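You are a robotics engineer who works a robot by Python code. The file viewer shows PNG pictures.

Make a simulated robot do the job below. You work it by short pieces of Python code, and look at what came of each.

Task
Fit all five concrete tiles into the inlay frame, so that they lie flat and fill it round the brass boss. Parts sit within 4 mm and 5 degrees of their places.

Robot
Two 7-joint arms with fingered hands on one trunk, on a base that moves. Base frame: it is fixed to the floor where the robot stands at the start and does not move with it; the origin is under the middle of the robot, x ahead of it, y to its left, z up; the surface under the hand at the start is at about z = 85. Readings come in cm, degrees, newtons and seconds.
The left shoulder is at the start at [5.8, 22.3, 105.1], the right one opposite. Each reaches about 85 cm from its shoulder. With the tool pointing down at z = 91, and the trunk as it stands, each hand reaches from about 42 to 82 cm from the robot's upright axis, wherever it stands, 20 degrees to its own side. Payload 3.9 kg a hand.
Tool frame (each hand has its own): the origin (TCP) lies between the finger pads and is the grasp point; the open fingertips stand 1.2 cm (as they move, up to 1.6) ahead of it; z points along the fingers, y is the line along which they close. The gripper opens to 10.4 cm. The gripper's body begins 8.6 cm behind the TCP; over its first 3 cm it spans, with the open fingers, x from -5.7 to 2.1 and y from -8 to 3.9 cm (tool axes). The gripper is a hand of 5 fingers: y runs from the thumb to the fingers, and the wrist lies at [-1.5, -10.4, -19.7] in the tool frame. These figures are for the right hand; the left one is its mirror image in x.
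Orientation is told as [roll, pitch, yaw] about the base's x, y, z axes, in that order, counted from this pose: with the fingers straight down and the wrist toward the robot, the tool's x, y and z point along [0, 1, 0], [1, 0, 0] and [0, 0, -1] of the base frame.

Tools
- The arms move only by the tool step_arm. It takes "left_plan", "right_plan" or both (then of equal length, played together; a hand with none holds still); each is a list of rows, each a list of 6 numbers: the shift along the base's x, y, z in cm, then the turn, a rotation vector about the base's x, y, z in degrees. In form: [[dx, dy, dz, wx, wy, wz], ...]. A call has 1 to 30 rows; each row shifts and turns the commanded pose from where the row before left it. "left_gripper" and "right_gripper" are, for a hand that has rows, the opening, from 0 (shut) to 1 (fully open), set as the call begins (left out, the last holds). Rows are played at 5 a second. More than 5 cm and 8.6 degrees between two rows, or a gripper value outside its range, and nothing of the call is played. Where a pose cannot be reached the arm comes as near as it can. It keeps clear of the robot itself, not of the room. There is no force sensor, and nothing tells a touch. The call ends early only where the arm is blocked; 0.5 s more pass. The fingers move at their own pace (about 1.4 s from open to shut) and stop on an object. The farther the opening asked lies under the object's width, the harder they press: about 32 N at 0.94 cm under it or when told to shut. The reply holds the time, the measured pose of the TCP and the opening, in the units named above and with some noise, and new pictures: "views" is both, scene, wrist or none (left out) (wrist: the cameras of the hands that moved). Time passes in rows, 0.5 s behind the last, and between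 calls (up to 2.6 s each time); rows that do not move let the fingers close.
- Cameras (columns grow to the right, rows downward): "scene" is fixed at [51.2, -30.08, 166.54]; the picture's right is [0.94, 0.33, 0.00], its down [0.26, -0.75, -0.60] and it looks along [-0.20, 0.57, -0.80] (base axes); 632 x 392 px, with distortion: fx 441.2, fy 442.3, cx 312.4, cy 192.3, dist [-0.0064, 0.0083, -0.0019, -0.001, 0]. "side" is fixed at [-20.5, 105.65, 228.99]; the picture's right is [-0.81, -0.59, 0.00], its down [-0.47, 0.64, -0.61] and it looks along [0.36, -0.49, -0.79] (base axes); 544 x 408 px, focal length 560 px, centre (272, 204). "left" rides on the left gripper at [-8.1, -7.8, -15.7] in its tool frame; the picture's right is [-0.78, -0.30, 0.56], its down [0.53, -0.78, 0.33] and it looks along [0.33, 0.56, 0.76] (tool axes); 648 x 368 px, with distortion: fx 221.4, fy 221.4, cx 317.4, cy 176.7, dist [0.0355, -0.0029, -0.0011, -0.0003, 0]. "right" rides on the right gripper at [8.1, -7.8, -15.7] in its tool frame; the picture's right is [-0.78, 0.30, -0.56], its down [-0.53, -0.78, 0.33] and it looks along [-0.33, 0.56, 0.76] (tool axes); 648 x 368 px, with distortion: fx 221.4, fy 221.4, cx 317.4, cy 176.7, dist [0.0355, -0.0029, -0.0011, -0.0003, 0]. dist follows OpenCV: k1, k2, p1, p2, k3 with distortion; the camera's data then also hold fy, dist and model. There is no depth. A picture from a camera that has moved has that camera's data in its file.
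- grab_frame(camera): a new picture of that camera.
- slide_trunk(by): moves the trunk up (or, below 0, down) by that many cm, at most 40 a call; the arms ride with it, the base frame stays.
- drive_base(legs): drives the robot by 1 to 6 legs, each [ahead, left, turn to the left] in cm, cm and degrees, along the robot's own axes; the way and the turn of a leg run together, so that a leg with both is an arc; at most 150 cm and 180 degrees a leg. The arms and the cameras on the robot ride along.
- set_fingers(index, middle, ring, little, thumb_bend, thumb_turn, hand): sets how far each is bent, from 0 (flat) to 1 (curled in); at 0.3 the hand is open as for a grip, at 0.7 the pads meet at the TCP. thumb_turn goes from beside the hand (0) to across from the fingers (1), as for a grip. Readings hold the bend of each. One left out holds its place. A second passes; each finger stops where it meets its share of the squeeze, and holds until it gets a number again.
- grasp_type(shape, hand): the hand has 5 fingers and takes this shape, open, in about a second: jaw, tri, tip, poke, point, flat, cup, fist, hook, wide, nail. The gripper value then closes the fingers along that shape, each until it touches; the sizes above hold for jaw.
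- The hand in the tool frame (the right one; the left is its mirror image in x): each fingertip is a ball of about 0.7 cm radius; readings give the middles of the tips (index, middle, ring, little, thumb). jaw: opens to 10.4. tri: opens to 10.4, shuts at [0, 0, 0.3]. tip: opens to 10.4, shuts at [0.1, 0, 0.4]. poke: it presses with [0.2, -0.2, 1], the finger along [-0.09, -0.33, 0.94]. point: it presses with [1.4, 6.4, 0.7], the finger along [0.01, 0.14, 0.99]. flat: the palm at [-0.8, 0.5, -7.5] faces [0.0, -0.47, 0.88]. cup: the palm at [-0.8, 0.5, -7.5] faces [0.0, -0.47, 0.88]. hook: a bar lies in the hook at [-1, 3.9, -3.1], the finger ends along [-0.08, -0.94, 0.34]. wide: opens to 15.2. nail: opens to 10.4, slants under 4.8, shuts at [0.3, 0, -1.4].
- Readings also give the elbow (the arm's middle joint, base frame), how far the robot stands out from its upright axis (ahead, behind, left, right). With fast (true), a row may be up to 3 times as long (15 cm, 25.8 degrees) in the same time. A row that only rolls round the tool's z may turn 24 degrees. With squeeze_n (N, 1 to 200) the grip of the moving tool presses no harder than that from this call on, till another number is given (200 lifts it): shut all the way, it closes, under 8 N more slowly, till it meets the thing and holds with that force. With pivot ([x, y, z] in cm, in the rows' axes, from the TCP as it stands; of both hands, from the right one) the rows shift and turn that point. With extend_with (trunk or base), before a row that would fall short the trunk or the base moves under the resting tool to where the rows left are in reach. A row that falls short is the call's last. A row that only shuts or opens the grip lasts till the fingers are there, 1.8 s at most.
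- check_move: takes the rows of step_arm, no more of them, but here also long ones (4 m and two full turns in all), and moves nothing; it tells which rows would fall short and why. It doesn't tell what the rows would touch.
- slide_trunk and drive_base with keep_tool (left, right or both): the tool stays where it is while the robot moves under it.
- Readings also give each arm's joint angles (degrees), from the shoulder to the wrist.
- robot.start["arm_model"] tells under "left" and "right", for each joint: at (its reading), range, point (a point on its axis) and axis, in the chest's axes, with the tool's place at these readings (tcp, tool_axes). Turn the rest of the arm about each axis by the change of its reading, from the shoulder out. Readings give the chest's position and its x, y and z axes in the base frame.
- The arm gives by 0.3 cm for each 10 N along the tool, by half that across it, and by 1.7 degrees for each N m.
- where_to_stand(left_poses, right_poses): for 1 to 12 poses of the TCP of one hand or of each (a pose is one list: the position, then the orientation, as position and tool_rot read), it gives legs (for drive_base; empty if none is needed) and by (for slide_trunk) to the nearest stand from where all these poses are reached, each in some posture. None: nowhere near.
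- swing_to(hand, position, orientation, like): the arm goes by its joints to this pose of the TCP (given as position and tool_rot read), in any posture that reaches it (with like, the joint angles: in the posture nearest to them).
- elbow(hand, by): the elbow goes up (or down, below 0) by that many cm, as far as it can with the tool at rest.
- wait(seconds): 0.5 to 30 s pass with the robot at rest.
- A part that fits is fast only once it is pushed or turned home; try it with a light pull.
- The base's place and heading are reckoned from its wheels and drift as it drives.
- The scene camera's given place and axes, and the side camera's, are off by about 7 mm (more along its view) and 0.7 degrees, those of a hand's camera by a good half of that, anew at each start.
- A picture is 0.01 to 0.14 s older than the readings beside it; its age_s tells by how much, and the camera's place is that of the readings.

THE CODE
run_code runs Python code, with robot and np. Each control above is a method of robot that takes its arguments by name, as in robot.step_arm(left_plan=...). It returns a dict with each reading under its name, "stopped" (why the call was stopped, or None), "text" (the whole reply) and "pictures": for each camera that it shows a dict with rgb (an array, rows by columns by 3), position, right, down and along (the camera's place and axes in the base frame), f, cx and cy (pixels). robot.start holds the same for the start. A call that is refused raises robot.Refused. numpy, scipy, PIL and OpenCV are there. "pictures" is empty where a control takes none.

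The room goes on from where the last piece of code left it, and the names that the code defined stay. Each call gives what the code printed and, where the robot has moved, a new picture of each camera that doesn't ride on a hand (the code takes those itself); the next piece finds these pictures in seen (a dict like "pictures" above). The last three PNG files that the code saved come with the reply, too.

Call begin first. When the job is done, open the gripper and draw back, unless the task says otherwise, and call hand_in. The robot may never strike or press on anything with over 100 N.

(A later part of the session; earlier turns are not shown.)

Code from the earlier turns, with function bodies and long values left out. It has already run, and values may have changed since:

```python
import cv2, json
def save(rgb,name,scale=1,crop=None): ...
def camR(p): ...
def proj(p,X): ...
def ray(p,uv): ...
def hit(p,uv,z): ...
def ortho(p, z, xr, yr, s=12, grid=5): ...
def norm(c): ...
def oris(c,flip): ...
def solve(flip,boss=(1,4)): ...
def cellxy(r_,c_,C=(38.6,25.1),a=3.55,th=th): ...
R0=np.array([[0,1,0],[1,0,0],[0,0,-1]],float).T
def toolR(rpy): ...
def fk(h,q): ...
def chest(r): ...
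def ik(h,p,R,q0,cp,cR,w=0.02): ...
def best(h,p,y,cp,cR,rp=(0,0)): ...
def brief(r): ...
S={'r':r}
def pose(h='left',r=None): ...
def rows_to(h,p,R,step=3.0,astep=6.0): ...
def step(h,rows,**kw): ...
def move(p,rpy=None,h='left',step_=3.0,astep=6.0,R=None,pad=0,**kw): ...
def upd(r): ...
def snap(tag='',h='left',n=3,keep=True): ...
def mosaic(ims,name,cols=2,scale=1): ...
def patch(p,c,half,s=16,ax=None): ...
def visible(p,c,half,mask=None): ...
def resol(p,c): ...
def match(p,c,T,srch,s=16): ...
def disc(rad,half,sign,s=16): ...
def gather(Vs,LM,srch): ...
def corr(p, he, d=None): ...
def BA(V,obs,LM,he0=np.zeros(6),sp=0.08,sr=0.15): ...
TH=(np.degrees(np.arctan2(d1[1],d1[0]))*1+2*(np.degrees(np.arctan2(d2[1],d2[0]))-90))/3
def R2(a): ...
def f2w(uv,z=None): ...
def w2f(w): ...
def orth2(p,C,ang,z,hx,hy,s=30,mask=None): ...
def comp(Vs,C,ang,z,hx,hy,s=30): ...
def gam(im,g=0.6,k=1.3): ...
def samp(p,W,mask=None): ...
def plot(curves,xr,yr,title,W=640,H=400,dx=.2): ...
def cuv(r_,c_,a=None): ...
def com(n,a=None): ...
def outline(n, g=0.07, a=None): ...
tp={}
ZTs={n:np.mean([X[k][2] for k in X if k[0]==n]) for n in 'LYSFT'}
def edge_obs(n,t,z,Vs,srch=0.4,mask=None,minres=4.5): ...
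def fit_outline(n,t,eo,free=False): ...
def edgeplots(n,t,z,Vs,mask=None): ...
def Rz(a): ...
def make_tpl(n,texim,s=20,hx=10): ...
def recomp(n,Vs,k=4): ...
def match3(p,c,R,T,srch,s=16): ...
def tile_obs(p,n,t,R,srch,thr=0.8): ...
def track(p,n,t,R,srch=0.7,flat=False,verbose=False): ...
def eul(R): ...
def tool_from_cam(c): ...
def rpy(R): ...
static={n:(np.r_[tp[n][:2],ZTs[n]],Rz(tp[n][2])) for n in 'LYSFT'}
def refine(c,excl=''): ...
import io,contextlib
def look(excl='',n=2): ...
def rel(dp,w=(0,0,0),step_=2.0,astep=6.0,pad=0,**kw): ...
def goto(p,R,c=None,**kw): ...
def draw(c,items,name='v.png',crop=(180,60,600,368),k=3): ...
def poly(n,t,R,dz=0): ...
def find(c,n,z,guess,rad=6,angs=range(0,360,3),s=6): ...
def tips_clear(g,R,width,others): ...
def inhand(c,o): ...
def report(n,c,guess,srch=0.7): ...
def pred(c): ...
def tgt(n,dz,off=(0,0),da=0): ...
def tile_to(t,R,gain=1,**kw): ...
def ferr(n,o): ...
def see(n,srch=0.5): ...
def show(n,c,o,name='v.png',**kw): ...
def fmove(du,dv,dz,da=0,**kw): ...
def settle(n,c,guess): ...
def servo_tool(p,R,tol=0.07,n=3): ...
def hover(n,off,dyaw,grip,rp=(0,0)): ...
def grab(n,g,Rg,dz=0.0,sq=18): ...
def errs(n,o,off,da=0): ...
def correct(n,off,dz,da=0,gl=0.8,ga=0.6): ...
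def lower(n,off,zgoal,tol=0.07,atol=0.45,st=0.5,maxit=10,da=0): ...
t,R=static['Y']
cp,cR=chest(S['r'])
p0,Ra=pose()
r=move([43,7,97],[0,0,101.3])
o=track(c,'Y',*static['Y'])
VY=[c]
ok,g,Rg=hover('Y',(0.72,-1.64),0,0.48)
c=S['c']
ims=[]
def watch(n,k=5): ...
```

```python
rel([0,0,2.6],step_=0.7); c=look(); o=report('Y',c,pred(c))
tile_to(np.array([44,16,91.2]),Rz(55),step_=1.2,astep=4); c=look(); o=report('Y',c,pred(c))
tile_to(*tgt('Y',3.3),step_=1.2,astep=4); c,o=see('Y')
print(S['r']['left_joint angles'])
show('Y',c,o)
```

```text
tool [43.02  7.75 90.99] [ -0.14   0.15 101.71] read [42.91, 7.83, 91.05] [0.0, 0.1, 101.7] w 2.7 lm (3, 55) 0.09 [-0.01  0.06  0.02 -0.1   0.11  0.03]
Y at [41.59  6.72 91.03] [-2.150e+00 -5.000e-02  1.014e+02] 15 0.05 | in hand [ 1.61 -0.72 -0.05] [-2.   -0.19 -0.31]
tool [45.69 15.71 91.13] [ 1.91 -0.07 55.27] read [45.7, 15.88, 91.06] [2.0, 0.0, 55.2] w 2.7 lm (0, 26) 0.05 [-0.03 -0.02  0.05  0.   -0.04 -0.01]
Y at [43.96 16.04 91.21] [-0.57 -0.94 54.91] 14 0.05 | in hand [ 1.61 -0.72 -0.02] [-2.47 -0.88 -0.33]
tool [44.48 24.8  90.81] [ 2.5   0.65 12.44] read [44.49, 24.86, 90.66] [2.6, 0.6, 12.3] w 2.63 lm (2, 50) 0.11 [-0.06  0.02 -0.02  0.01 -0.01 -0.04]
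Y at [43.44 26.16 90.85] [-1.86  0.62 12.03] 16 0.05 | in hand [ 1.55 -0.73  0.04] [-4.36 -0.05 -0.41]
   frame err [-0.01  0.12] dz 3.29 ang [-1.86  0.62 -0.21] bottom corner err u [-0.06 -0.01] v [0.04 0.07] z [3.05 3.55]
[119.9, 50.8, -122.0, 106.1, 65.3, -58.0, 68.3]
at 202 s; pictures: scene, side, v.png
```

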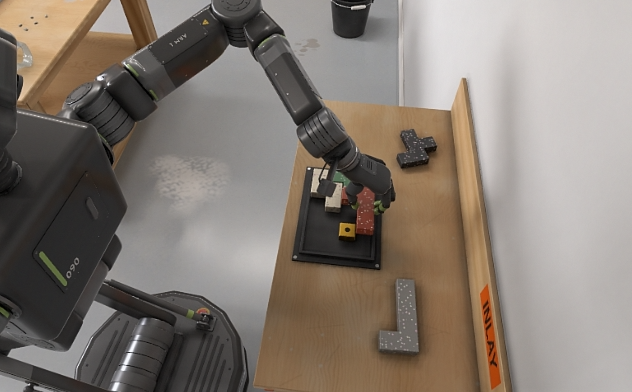

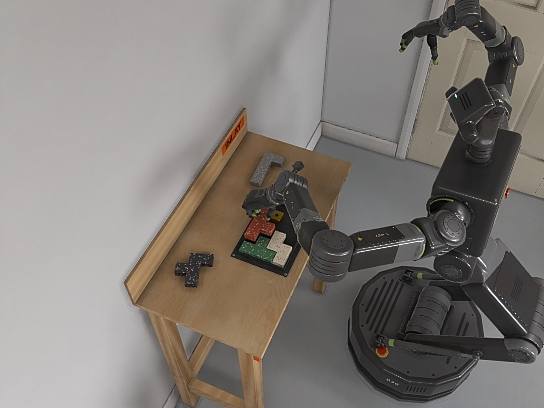

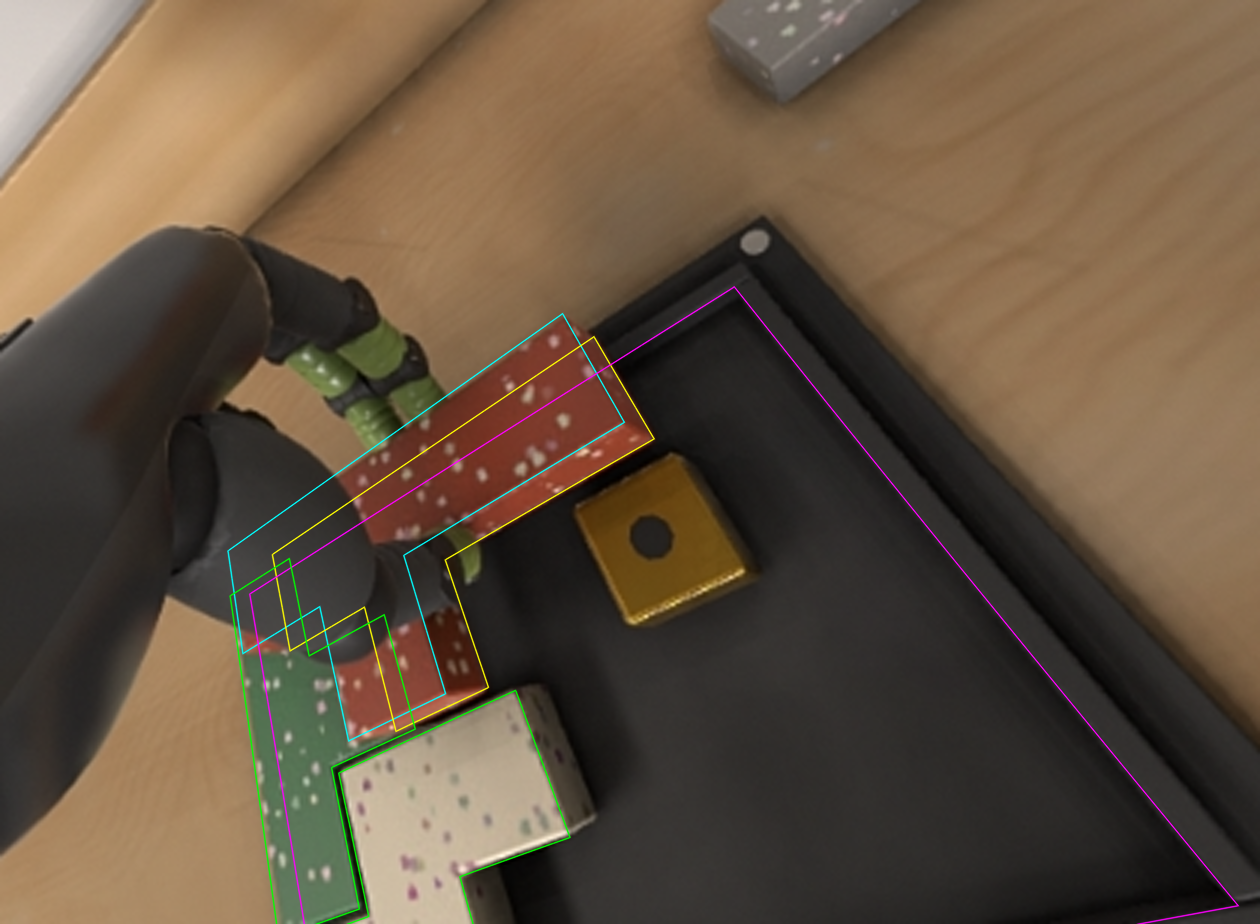

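```python
tile_to(*tgt('Y',2.5,(0.06,-0.3)),step_=0.5); c,o=see('Y')
ok=lower('Y',(0.05,-0.3),1.2,tol=0.1,atol=0.5,st=0.7,maxit=6); print(ok)
show('Y',S['c'],S['o'])
```

```text
tool [44.67 24.29 89.96] [ 4.18  0.28 12.45] read [44.69, 24.36, 90.0] [4.2, 0.3, 12.4] w 2.61 lm (2, 52) 0.1 [-0.03  0.04  0.07  0.02  0.01 -0.05]
Y at [43.58 25.62 90.05] [-0.22  0.11 13.35] 16 0.05 | in hand [ 1.53 -0.78  0.03] [-4.41 -0.1   0.91]
   frame err [ 0.01 -0.44] dz 2.49 ang [-0.22  0.11  1.1 ] bottom corner err u [-0.13  0.15] v [-0.54 -0.4 ] z [2.46 2.52]
tool [44.59 24.43 89.99] [ 4.65  0.37 11.96] read [44.54, 24.44, 89.99] [4.7, 0.5, 12.0] w 2.61 lm (2, 49) 0.1 [-0.05  0.06 -0.03  0.06  0.05 -0.11]
Y at [43.52 25.77 90.08] [ 0.24  0.26 12.85] 16 0.05 | in hand [ 1.53 -0.78  0.03] [-4.42 -0.04  0.89]
   frame err [-0.02 -0.28] dz 2.52 ang [0.24 0.26 0.6 ] bottom corner err u [-0.1   0.05] v [-0.32 -0.25] z [2.48 2.56]
tool [44.67 24.4  90.  ] [ 4.65  0.35 11.95] read [44.72, 24.48, 90.05] [4.7, 0.6, 12.1] w 2.61 lm (2, 50) 0.1 [-0.02  0.02 -0.11  0.08  0.09 -0.05]
Y at [43.63 25.84 90.09] [ 0.21  0.36 11.19] 16 0.05 | in hand [ 1.62 -0.72  0.04] [-4.43 -0.06 -0.76]
   frame err [ 0.1  -0.24] dz 2.53 ang [ 0.21  0.36 -1.05] bottom corner err u [-0.05  0.21] v [-0.27 -0.14] z [2.49 2.57]
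tool [44.67 24.36 90.02] [ 4.54  0.35 12.42] read [44.73, 24.44, 90.08] [4.6, 0.4, 12.5] w 2.57 lm (2, 49) 0.1 [ 0.    0.01 -0.04 -0.01  0.02  0.  ]
Y at [43.61 25.79 90.12] [ 0.05  0.4  11.63] 16 0.05 | in hand [ 1.62 -0.72  0.04] [-4.49 -0.02 -0.8 ]
   frame err [ 0.08 -0.28] dz 2.56 ang [ 0.05  0.4  -0.62] bottom corner err u [-0.02  0.14] v [-0.31 -0.23] z [2.54 2.59]
tool [44.67 24.36 90.02] [ 4.53  0.36 12.43] read [44.73, 24.43, 90.07] [4.6, 0.4, 12.4] w 2.57 lm (2, 48) 0.09 [ 0.01  0.01 -0.04 -0.01  0.03  0.  ]
Y at [43.6  25.74 90.1 ] [-1.00e-02  2.20e-01  1.25e+01] 16 0.05 | in hand [ 1.58 -0.75  0.04] [-4.54 -0.13  0.09]
   frame err [ 0.05 -0.33] dz 2.54 ang [-0.01  0.22  0.26] bottom corner err u [0.01 0.08] v [-0.35 -0.31] z [2.53 2.56]
tool [44.7  24.29 89.34] [ 4.52  0.43 12.44] read [44.67, 24.3, 89.39] [4.6, 0.4, 12.4] w 2.56 lm (2, 52) 0.11 [ 0.03 -0.03 -0.02  0.06  0.04 -0.12]
Y at [43.63 25.67 89.43] [-0.09  0.3  12.56] 16 0.05 | in hand [ 1.58 -0.75  0.04] [-4.61 -0.12  0.13]
   frame err [ 0.07 -0.4 ] dz 1.87 ang [-0.09  0.3   0.32] bottom corner err u [0.02 0.1 ] v [-0.43 -0.39] z [1.85 1.89]
tool [44.7  24.39 89.38] [ 4.54  0.37 12.44] read [44.6, 24.42, 89.41] [4.6, 0.4, 12.4] w 2.56 lm (2, 51) 0.1 [-0.07 -0.05  0.    0.06 -0.02 -0.03]
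Y at [43.63 25.76 89.46] [-0.14  0.23 12.54] 16 0.05 | in hand [ 1.57 -0.75  0.04] [-4.68 -0.13  0.11]
   frame err [ 0.09 -0.31] dz 1.90 ang [-0.14  0.23  0.29] bottom corner err u [0.04 0.12] v [-0.34 -0.31] z [1.88 1.93]
False
at 211 s; pictures: scene, side, v.png
```

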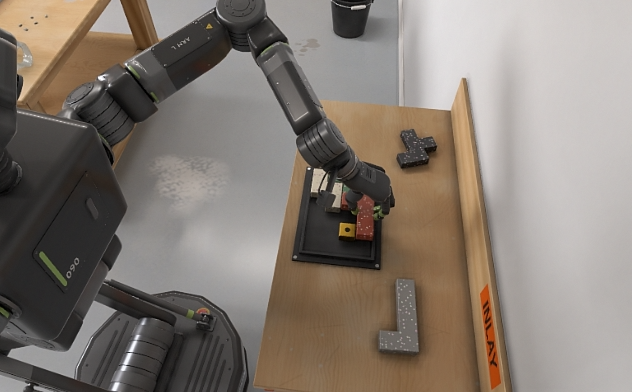

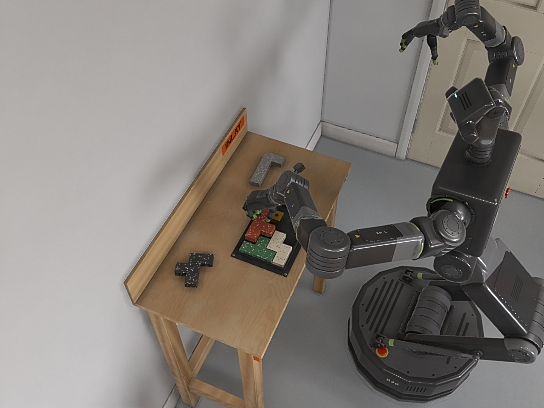

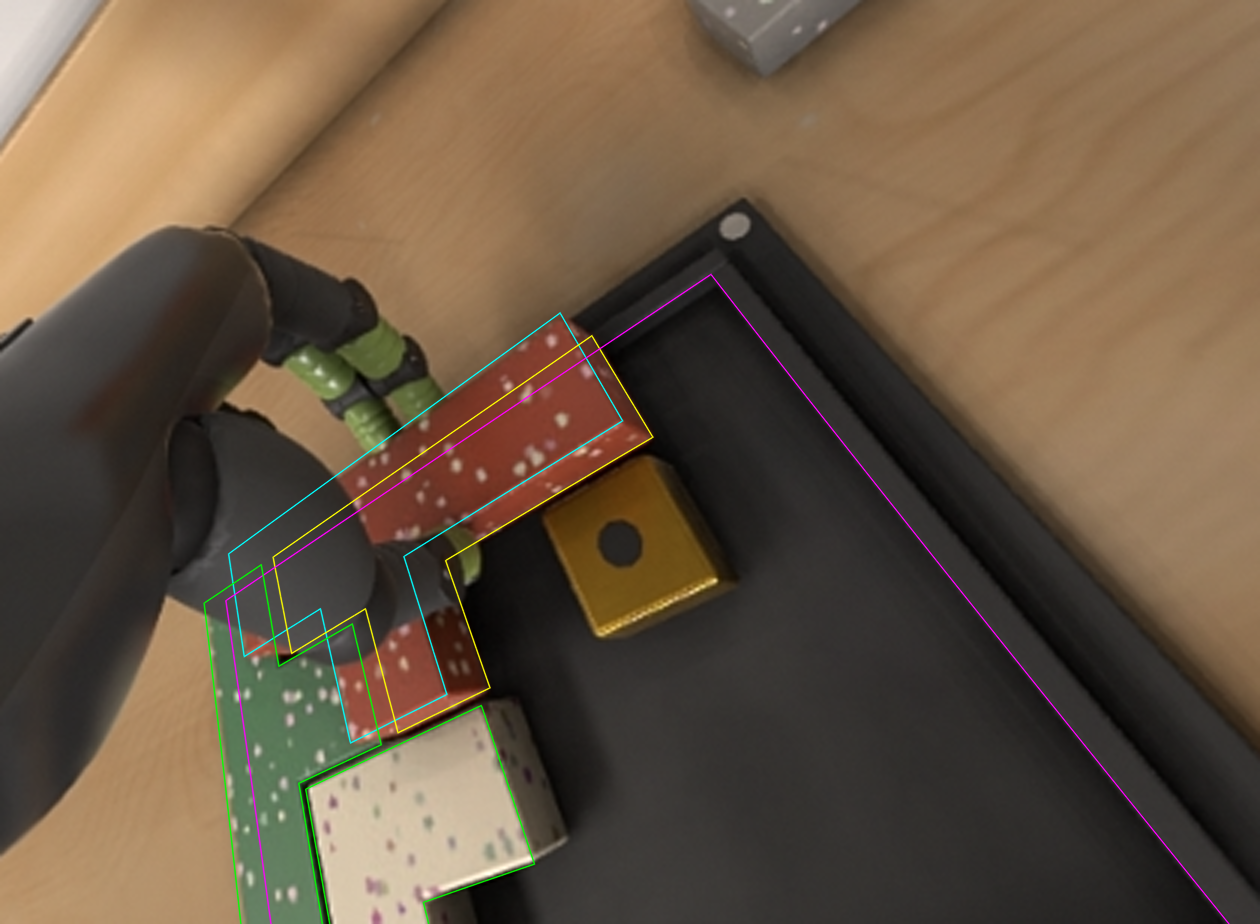

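```python
fmove(-0.04,0,-0.8,step_=0.25); c,o=see('Y')
e,a,z=errs('Y',o,(0.02,-0.3))
if z<1.25 and abs(e[0])<0.09 and np.abs(a[:2]).max()<1.0:
    rel([0,0,-0.55],step_=0.2); c,o=see('Y')
show('Y',S['c'],S['o'])
```

```text
tool [44.65 24.41 88.5 ] [ 4.54  0.44 12.45] read [44.58, 24.46, 88.48] [4.6, 0.4, 12.4] w 2.56 lm (2, 51) 0.12 [-0.03  0.09  0.01  0.02  0.01 -0.05]
Y at [43.59 25.81 88.59] [-0.16  0.39 12.  ] 16 0.05 | in hand [ 1.6  -0.74  0.04] [-4.7  -0.08 -0.44]
   frame err [ 0.06 -0.25] dz 1.03 ang [-0.16  0.39 -0.24] bottom corner err u [0.02 0.08] v [-0.27 -0.24] z [1.   1.07]
tool [44.59 24.39 87.98] [ 4.49  0.43 12.46] read [44.54, 24.44, 88.04] [4.6, 0.4, 12.5] w 2.56 lm (2, 50) 0.12 [ 0.05 -0.11 -0.01  0.14  0.02 -0.05]
Y at [43.52 25.79 88.06] [-0.6   0.32 12.16] 16 0.06 | in hand [ 1.6  -0.74  0.05] [-5.09 -0.13 -0.29]
   frame err [-0.02 -0.26] dz 0.50 ang [-0.6   0.32 -0.08] bottom corner err u [-0.04 -0.02] v [-0.28 -0.27] z [0.42 0.58]
at 214 s; pictures: scene, side, v.png
```

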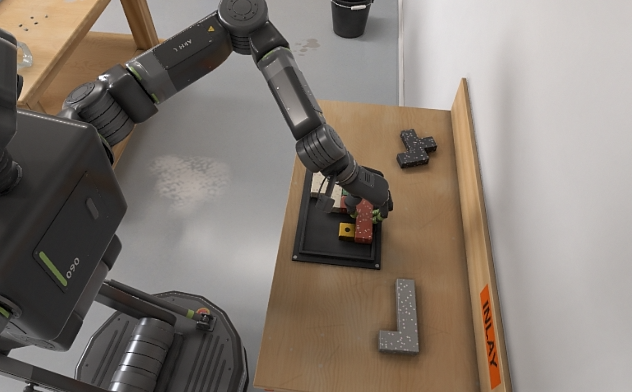

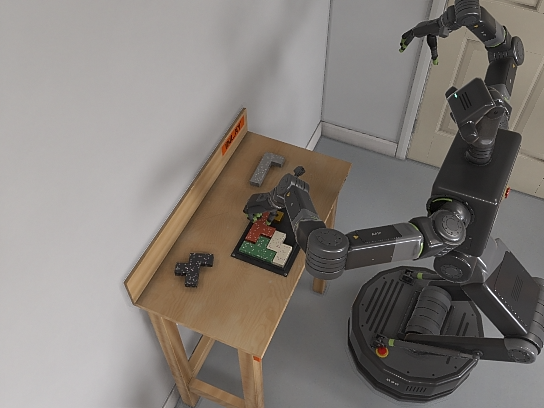

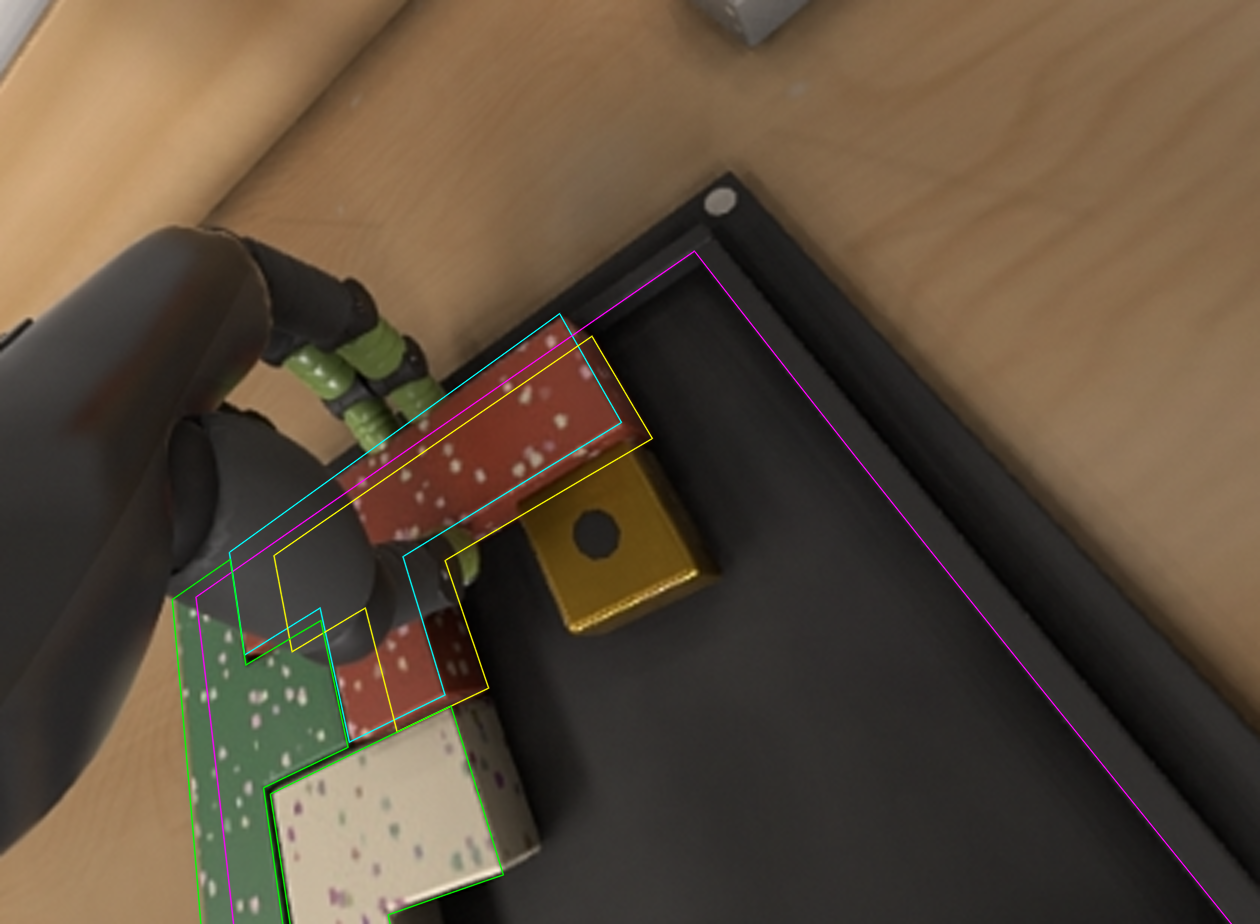

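```python
fmove(0.07,0.42,-0.15,step_=0.15); c,o=see('Y')
e,a,z=errs('Y',o,(0.05,0.17))
fmove(-e[0]*0.7,-e[1]*0.8,-(z-0.13),step_=0.15); c,o=see('Y')
show('Y',S['c'],S['o'])
```

```text
tool [44.58 24.87 87.8 ] [ 4.6   0.35 12.5 ] read [44.61, 24.85, 87.77] [4.6, 0.4, 12.4] w 2.56 lm (2, 48) 0.11 [-0.11  0.07  0.05  0.1   0.03 -0.11]
Y at [43.54 26.25 87.87] [-0.61  0.22 11.44] 16 0.05 | in hand [ 1.58 -0.72  0.07] [-5.2  -0.22 -1.04]
   frame err [0.1  0.19] dz 0.31 ang [-0.61  0.22 -0.8 ] bottom corner err u [-0.01  0.19] v [0.13 0.23] z [0.23 0.39]
tool [44.48 24.89 87.68] [ 4.53  0.44 12.49] read [44.52, 24.91, 87.67] [4.6, 0.4, 12.5] w 2.56 lm (2, 48) 0.11 [-0.02  0.03 -0.13  0.04  0.   -0.1 ]
Y at [43.42 26.22 87.73] [-0.65  0.06 12.38] 16 0.04 | in hand [ 1.53 -0.75  0.07] [-5.18 -0.4  -0.08]
   frame err [-0.02  0.19] dz 0.17 ang [-0.65  0.06  0.13] bottom corner err u [-0.04 -0.  ] v [0.15 0.17] z [0.09 0.26]
at 217 s; pictures: scene, side, v.png
```

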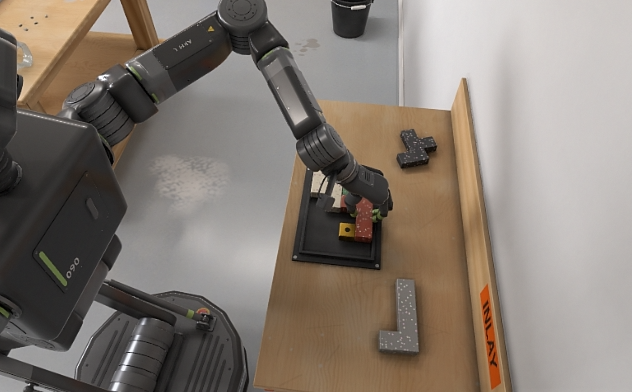

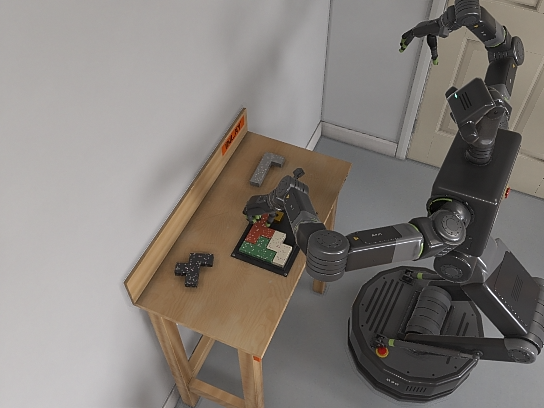

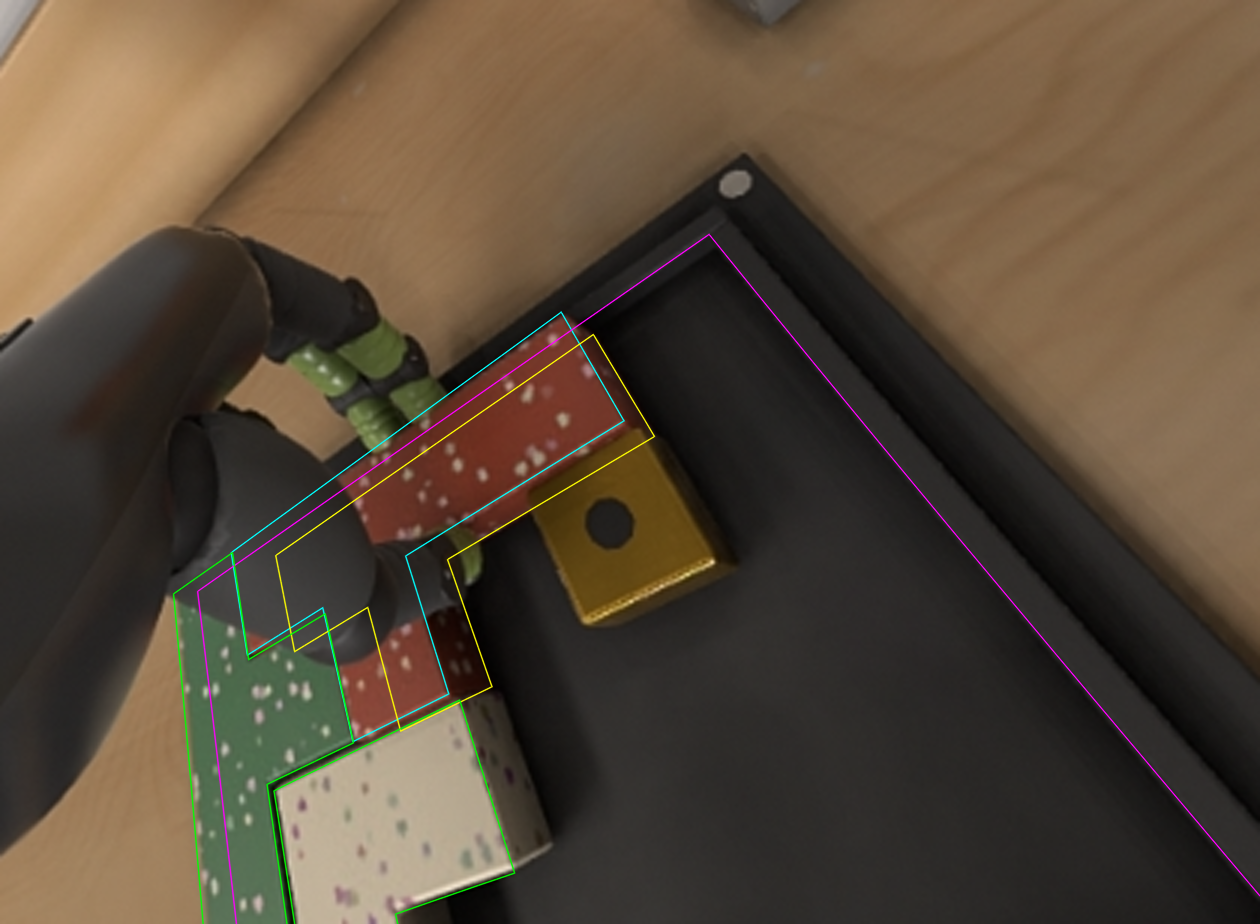

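```python
r=step('left',[[0]*6]*2,left_gripper=0.43); print(r['left_width'])
rel([0,0,4],step_=1); c=look(); o=report('Y',c,o[:2]); ferr('Y',o)
move([44,30,98],[0,0,5]); c=look('ST'); o=report('Y',c,o[:2]); ferr('Y',o); settle('Y',c,o)
for n in 'ST': settle(n,c,static[n])
i1=show('Y',c,o,None,crop=(228,60,648,368),k=2)
move([54,8,97],[0,0,14])
ok,g,Rg=hover('L',(-0.3,-0.72),-90,0.48); c=S['c']
i2=draw(c,[(poly('L',*static['L']),(0,255,255))],None,crop=(228,60,648,368),k=2); mosaic([i1,i2],'v.png')
```

```text
4.42
tool [44.56 24.83 91.7 ] [ 4.64  0.46 12.46] read [44.6, 24.89, 91.76] [4.7, 0.5, 12.4] w 4.44 lm (2, 60) 0.11 [ 0.1   0.01  0.03  0.06  0.09 -0.03]
Y at [43.4  26.12 87.61] [-0.47 -0.3  12.29] 20 0.04 | in hand [ 1.17 -0.82  4.2 ] [-5.11 -0.76 -0.11]
   frame err [-0.06  0.08] dz 0.05 ang [-0.47 -0.3   0.05] bottom corner err u [-0.05 -0.04] v [0.06 0.07] z [-0.01  0.12]
tool [44.1  30.07 97.81] [ 0.04 -0.33  5.04] read [44.13, 30.07, 97.81] [0.1, -0.2, 5.0] w 4.44 lm (2, 28) 0.06 [ 0.01 -0.02  0.04 -0.07 -0.06 -0.11]
Y at [43.4  26.14 87.6 ] [-0.15 -0.38 12.39] 38 0.03 | in hand [-3.87 -1.1  10.2 ] [-0.15 -0.04  7.36]
   frame err [-0.06  0.1 ] dz 0.04 ang [-0.15 -0.38  0.15] bottom corner err u [-0.06 -0.02] v [0.09 0.1 ] z [0.01 0.08]
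   frame err [-0.04  0.11] dz 0.00 ang [0.   0.   0.19] bottom corner err u [-0.07 -0.02] v [0.09 0.11] z [0. 0.]
   frame err [-0.09  0.04] dz 0.00 ang [0.   0.   0.11] bottom corner err u [-0.1  -0.09] v [0.04 0.05] z [0. 0.]
   frame err [-0.01  0.15] dz 0.00 ang [ 0.    0.   -0.44] bottom corner err u [-0.05  0.01] v [0.11 0.19] z [0. 0.]
tool [57.87  4.79 90.8 ] [ 0.03  0.14 14.35] read [57.83, 4.72, 90.79] [0.0, 0.1, 14.2] w 4.96 lm (1, 29) 0.07 [-0.03  0.   -0.03  0.   -0.03  0.05]
tool [58.07  4.57 89.42] [ 0.08  0.12 14.3 ] read [58.07, 4.46, 89.39] [-0.1, 0.3, 14.3] w 4.96 lm (1, 25) 0.07 [-0.01 -0.05 -0.03 -0.01 -0.02 -0.07]
hover ok True (array([-0.  ,  0.  , -0.01]), (26, 0.059886542508743076)) [109.5, 10.4, -116.0, 68.9, 74.7, -58.4, 74.3]
at 229 s; pictures: scene, side, v.png
```

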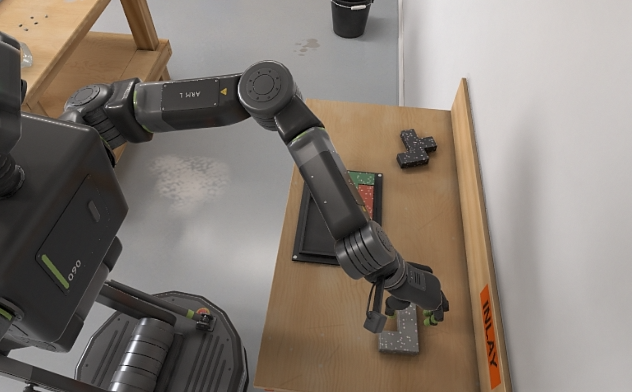

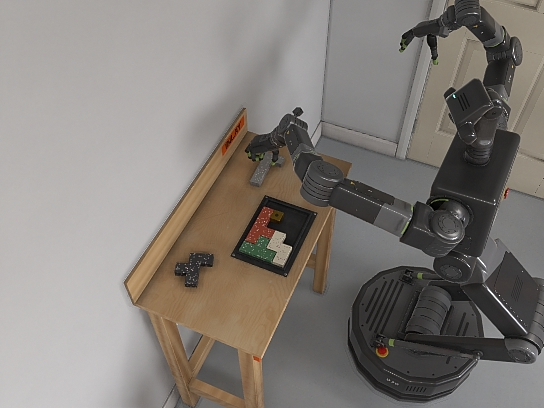

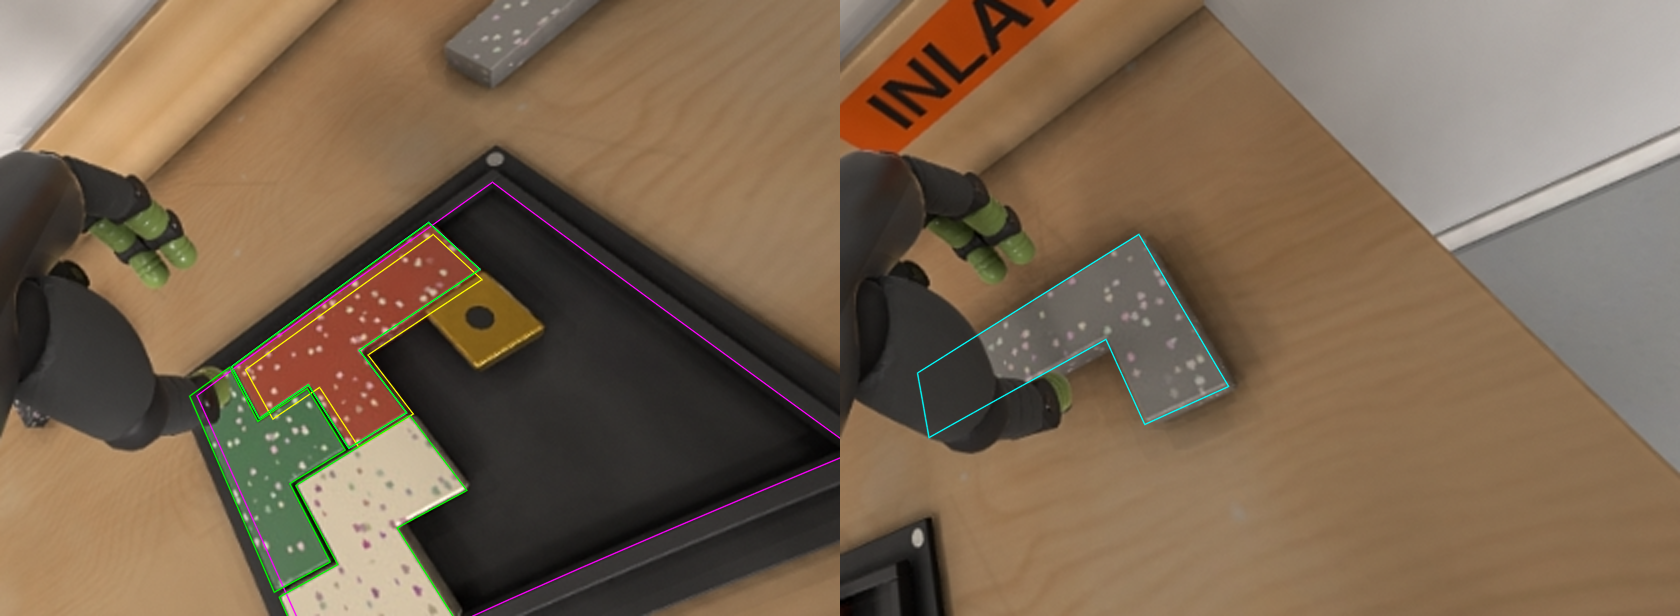

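```python
def grab2(n,g,Rg,dz,gv,sq):
    goto([g[0],g[1],g[2]+dz+0.15],Rg,step_=1); look(); servo_tool([g[0],g[1],g[2]+dz],Rg)
    o=report(n,S['c'],static[n])
    if o is None or np.linalg.norm(o[0]-static[n][0])>0.25: print('moved!'); return
    r=step('left',[[0]*6]*5,left_gripper=gv,squeeze_n=sq); print(r['left_width'],r['left_fingertips'])
    old=static.pop(n); c=look(); o=report(n,c,old); i1=draw(c,[(poly(n,*o[:2]),(0,255,255))],None,k=2,crop=(200,60,600,368))
    rel([0,0,1.5],step_=0.5); c=look(); o=report(n,c,pred(c)); print(S['r']['left_fingertips'])
    i2=draw(c,[(poly(n,*o[:2]),(0,255,255))],None,k=2,crop=(200,60,600,368)); mosaic([i1,i2],'v.png')
if ok: grab2('L',g,Rg,-0.15,0.265,200)
if 'L' not in static: watch('L',6)
```

```text
tool [58.16  4.54 87.28] [-0.39 -0.44 14.26] read [58.11, 4.55, 87.28] [-0.2, -0.4, 14.2] w 4.96 lm (1, 23) 0.09 [ 0.06 -0.08 -0.01  0.    0.03 -0.12]
tool [58.09  4.62 86.97] [-0.25 -0.41 14.31] read [58.13, 4.75, 86.98] [-0.2, -0.4, 14.2] w 4.96 lm (1, 22) 0.06 [-0.02  0.03 -0.05 -0.05 -0.02 -0.04]
L at [57.3   4.74 87.09] [-1.0000e-01 -2.2000e-01  1.0431e+02] 21 0.06 | in hand [ 0.3  -0.73 -0.12] [ 0.31 -0.47 90.  ]
3.15 [[-0.85, 2.28, 0.46], [0.91, 2.3, 0.38], [2.64, -0.39, -6.61], [3.74, -0.55, -7.06], [0.01, -2.13, 0.26]]
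tool [58.09  4.64 86.94] [-0.27 -0.45 14.22] read [58.13, 4.72, 87.02] [-0.3, -0.4, 14.2] w 3.15 lm (1, 1) 0.02 [-0.01  0.05 -0.04 -0.05 -0.02 -0.  ]
L at [57.43  4.77 87.06] [-8.0000e-02 -7.0000e-02  1.0402e+02] 19 0.06 | in hand [ 0.28 -0.61 -0.12] [ 0.37 -0.34 89.79]
tool [58.06  4.73 88.27] [-0.07 -0.26 14.32] read [58.04, 4.74, 88.39] [-0.1, -0.3, 14.3] w 3.1 lm (1, 1) 0.03 [-0.04  0.05 -0.04 -0.06 -0.04  0.01]
L at [57.35  4.86 88.34] [ -0.43  -1.18 104.22] 19 0.07 | in hand [ 0.3  -0.66 -0.07] [-0.16 -1.25 89.89]
[[-0.85, 2.28, 0.46], [0.91, 2.3, 0.38], [2.64, -0.39, -6.61], [3.74, -0.55, -7.06], [0.01, -2.21, 0.32]]
236.2 [ 0.3  -0.66 -0.07] [-0.2  -1.2  89.88] 19 3.1
236.2 [ 0.3  -0.66 -0.07] [-0.19 -1.23 89.89] 19 3.1
236.2 [ 0.3  -0.66 -0.07] [-0.21 -1.26 89.89] 19 3.1
236.2 [ 0.3  -0.66 -0.08] [-0.15 -1.24 89.89] 19 3.1
236.2 [ 0.3  -0.66 -0.07] [-0.2  -1.23 89.9 ] 19 3.1
236.2 [ 0.3  -0.66 -0.07] [-0.2  -1.24 89.88] 19 3.1
at 240 s; pictures: scene, side, v.png
```

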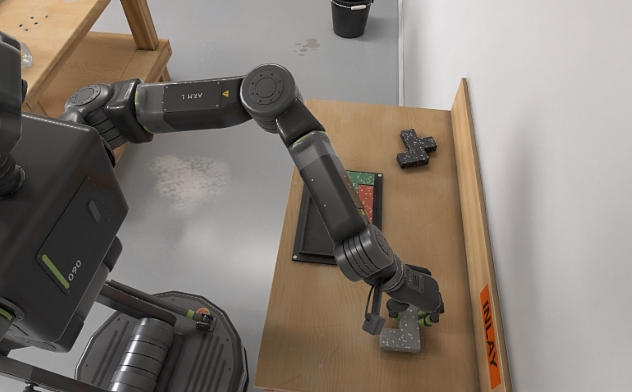

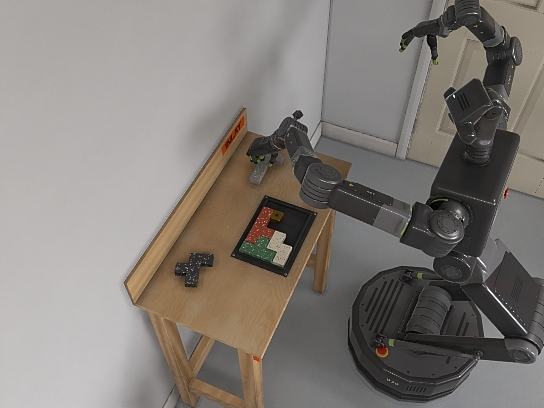

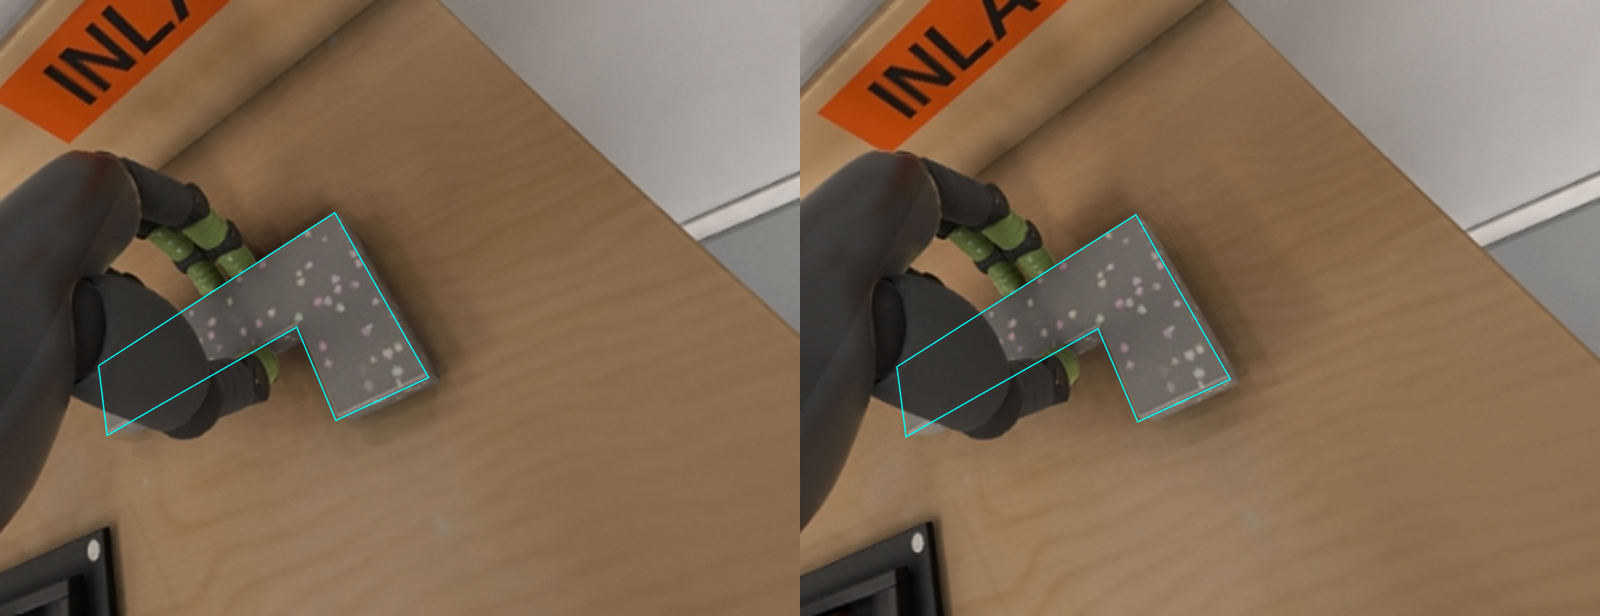

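```python
tile_to(np.array([50,6,88.8]),Rz(60),step_=1.2,astep=4); c=look(); o=report('L',c,pred(c))
tile_to(np.array([44,6,89.0]),Rz(TH),step_=1.2,astep=4); c=look(); o=report('L',c,pred(c))
rel([0,0,1.8],step_=0.7); c=look(); o=report('L',c,pred(c))
tile_to(*tgt('L',3.2),step_=1.2,astep=4); c,o=see('L')
print(S['r']['left_joint angles'])
show('L',c,o)
```

```text
tool [50.26  5.43 88.75] [ -1.17   0.11 -29.76] read [50.25, 5.43, 88.83] [-1.1, 0.2, -29.8] w 3.06 lm (1, 1) 0.04 [-0.1  -0.03  0.01  0.03 -0.05  0.03]
L at [49.81  6.02 88.79] [-0.14 -2.28 60.48] 21 0.05 | in hand [ 0.28 -0.68 -0.04] [-0.26 -3.45 90.25]
tool [44.04  5.35 89.12] [ -3.75   0.5  -78.  ] read [44.06, 5.33, 89.03] [-3.8, 0.4, -78.1] w 3.08 lm (2, 2) 0.07 [-0.11 -0.1  -0.04 -0.02 -0.1  -0.04]
L at [44.15  6.07 89.13] [ 0.34 -1.69 12.38] 23 0.05 | in hand [ 0.26 -0.68 -0.02] [-0.18 -5.44 90.4 ]
tool [44.08  5.32 90.87] [ -3.8    0.47 -78.01] read [44.0, 5.22, 90.8] [-3.8, 0.4, -78.0] w 3.14 lm (2, 2) 0.04 [ 0.03 -0.09 -0.05  0.01  0.01 -0.05]
L at [44.2   6.02 90.91] [ 0.03 -0.59 11.23] 22 0.06 | in hand [ 0.26 -0.66 -0.05] [-0.38 -4.4  89.25]
tool [39.54 15.75 90.82] [ -4.15   0.39 -77.08] read [39.52, 15.76, 90.93] [-4.1, 0.3, -77.1] w 3.07 lm (2, 15) 0.08 [ 0.03 -0.03 -0.04  0.03  0.04  0.01]
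L at [39.66 16.45 90.81] [ 0.43 -1.47 12.59] 22 0.05 | in hand [ 0.27 -0.66 -0.01] [ 7.000e-02 -5.620e+00  8.968e+01]
   frame err [-0.03  0.05] dz 3.25 ang [ 0.43 -1.47  0.35] bottom corner err u [-0.    0.04] v [0.03 0.11] z [3.08 3.47]
[98.2, 50.0, -93.5, 90.3, 121.8, -66.0, -50.4]
at 252 s; pictures: scene, side, v.png
```

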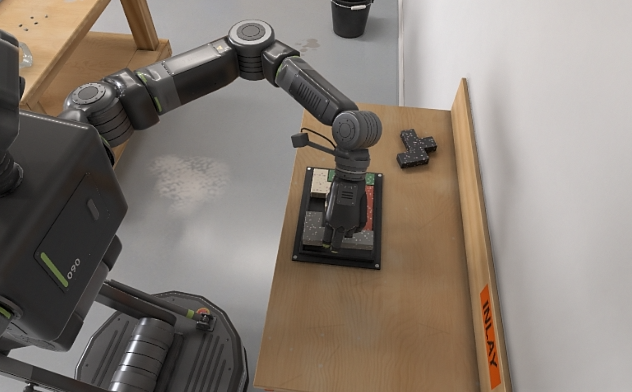

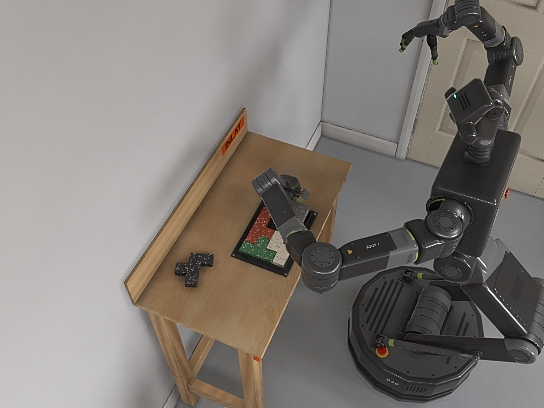

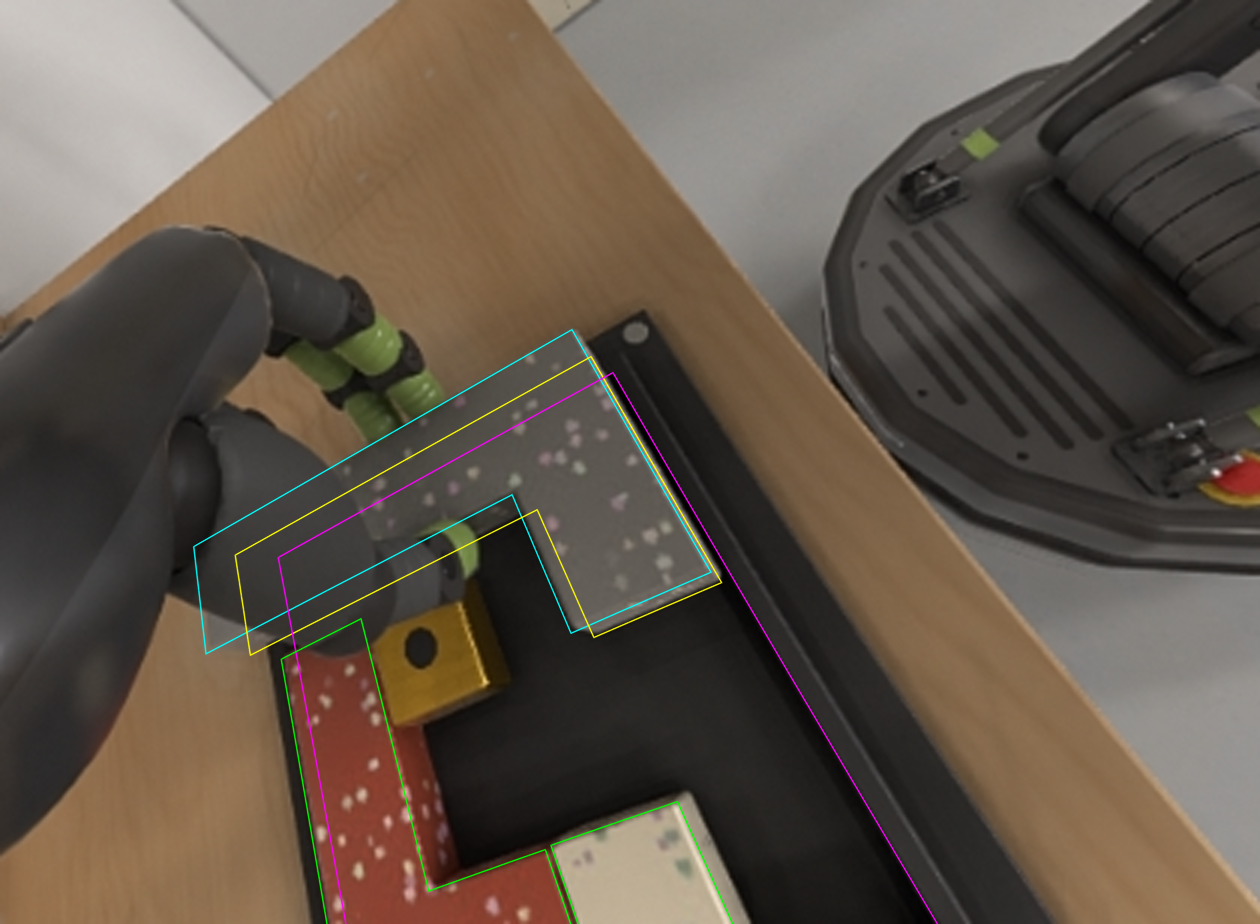

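```python
tile_to(*tgt('L',2.45,(0,-0.1)),step_=0.4); c,o=see('L')
ok=lower('L',(0.0,-0.07),1.25,tol=0.1,atol=0.9,st=0.65,maxit=6); print(ok)
show('L',S['c'],S['o'])
```

```text
tool [39.54 15.61 90.01] [-5.54e+00  1.00e-02 -7.77e+01] read [39.56, 15.52, 90.04] [-5.6, 0.0, -77.9] w 3.08 lm (2, 14) 0.07 [-0.12  0.   -0.05 -0.01 -0.04  0.04]
L at [39.63 16.34 90.  ] [ 0.41 -1.52 12.74] 22 0.07 | in hand [ 0.24 -0.7  -0.01] [ 0.35 -7.07 90.45]
   frame err [-0.08 -0.05] dz 2.44 ang [ 0.41 -1.52  0.5 ] bottom corner err u [-0.07 -0.  ] v [-0.09  0.03] z [2.26 2.66]
tool [39.52 15.64 89.34] [-6.070e+00 -4.000e-02 -7.765e+01] read [39.53, 15.49, 89.36] [-6.0, 0.0, -77.6] w 3.08 lm (1, 13) 0.05 [-0.06 -0.04 -0.02  0.02 -0.04  0.  ]
L at [39.64 16.33 89.29] [ 0.24 -1.08 12.21] 23 0.07 | in hand [ 0.27 -0.65  0.02] [ 0.3  -7.15 89.86]
   frame err [-0.07 -0.07] dz 1.73 ang [ 0.24 -1.08 -0.03] bottom corner err u [-0.04 -0.03] v [-0.06 -0.06] z [1.61 1.89]
tool [39.66 15.61 88.88] [-6.550e+00 -5.000e-02 -7.766e+01] read [39.73, 15.5, 89.08] [-6.6, -0.1, -77.6] w 2.86 lm (1, 13) 0.07 [ 0.03  0.06 -0.   -0.03  0.02 -0.01]
lost
False
at 256 s; pictures: scene, side, v.png
```

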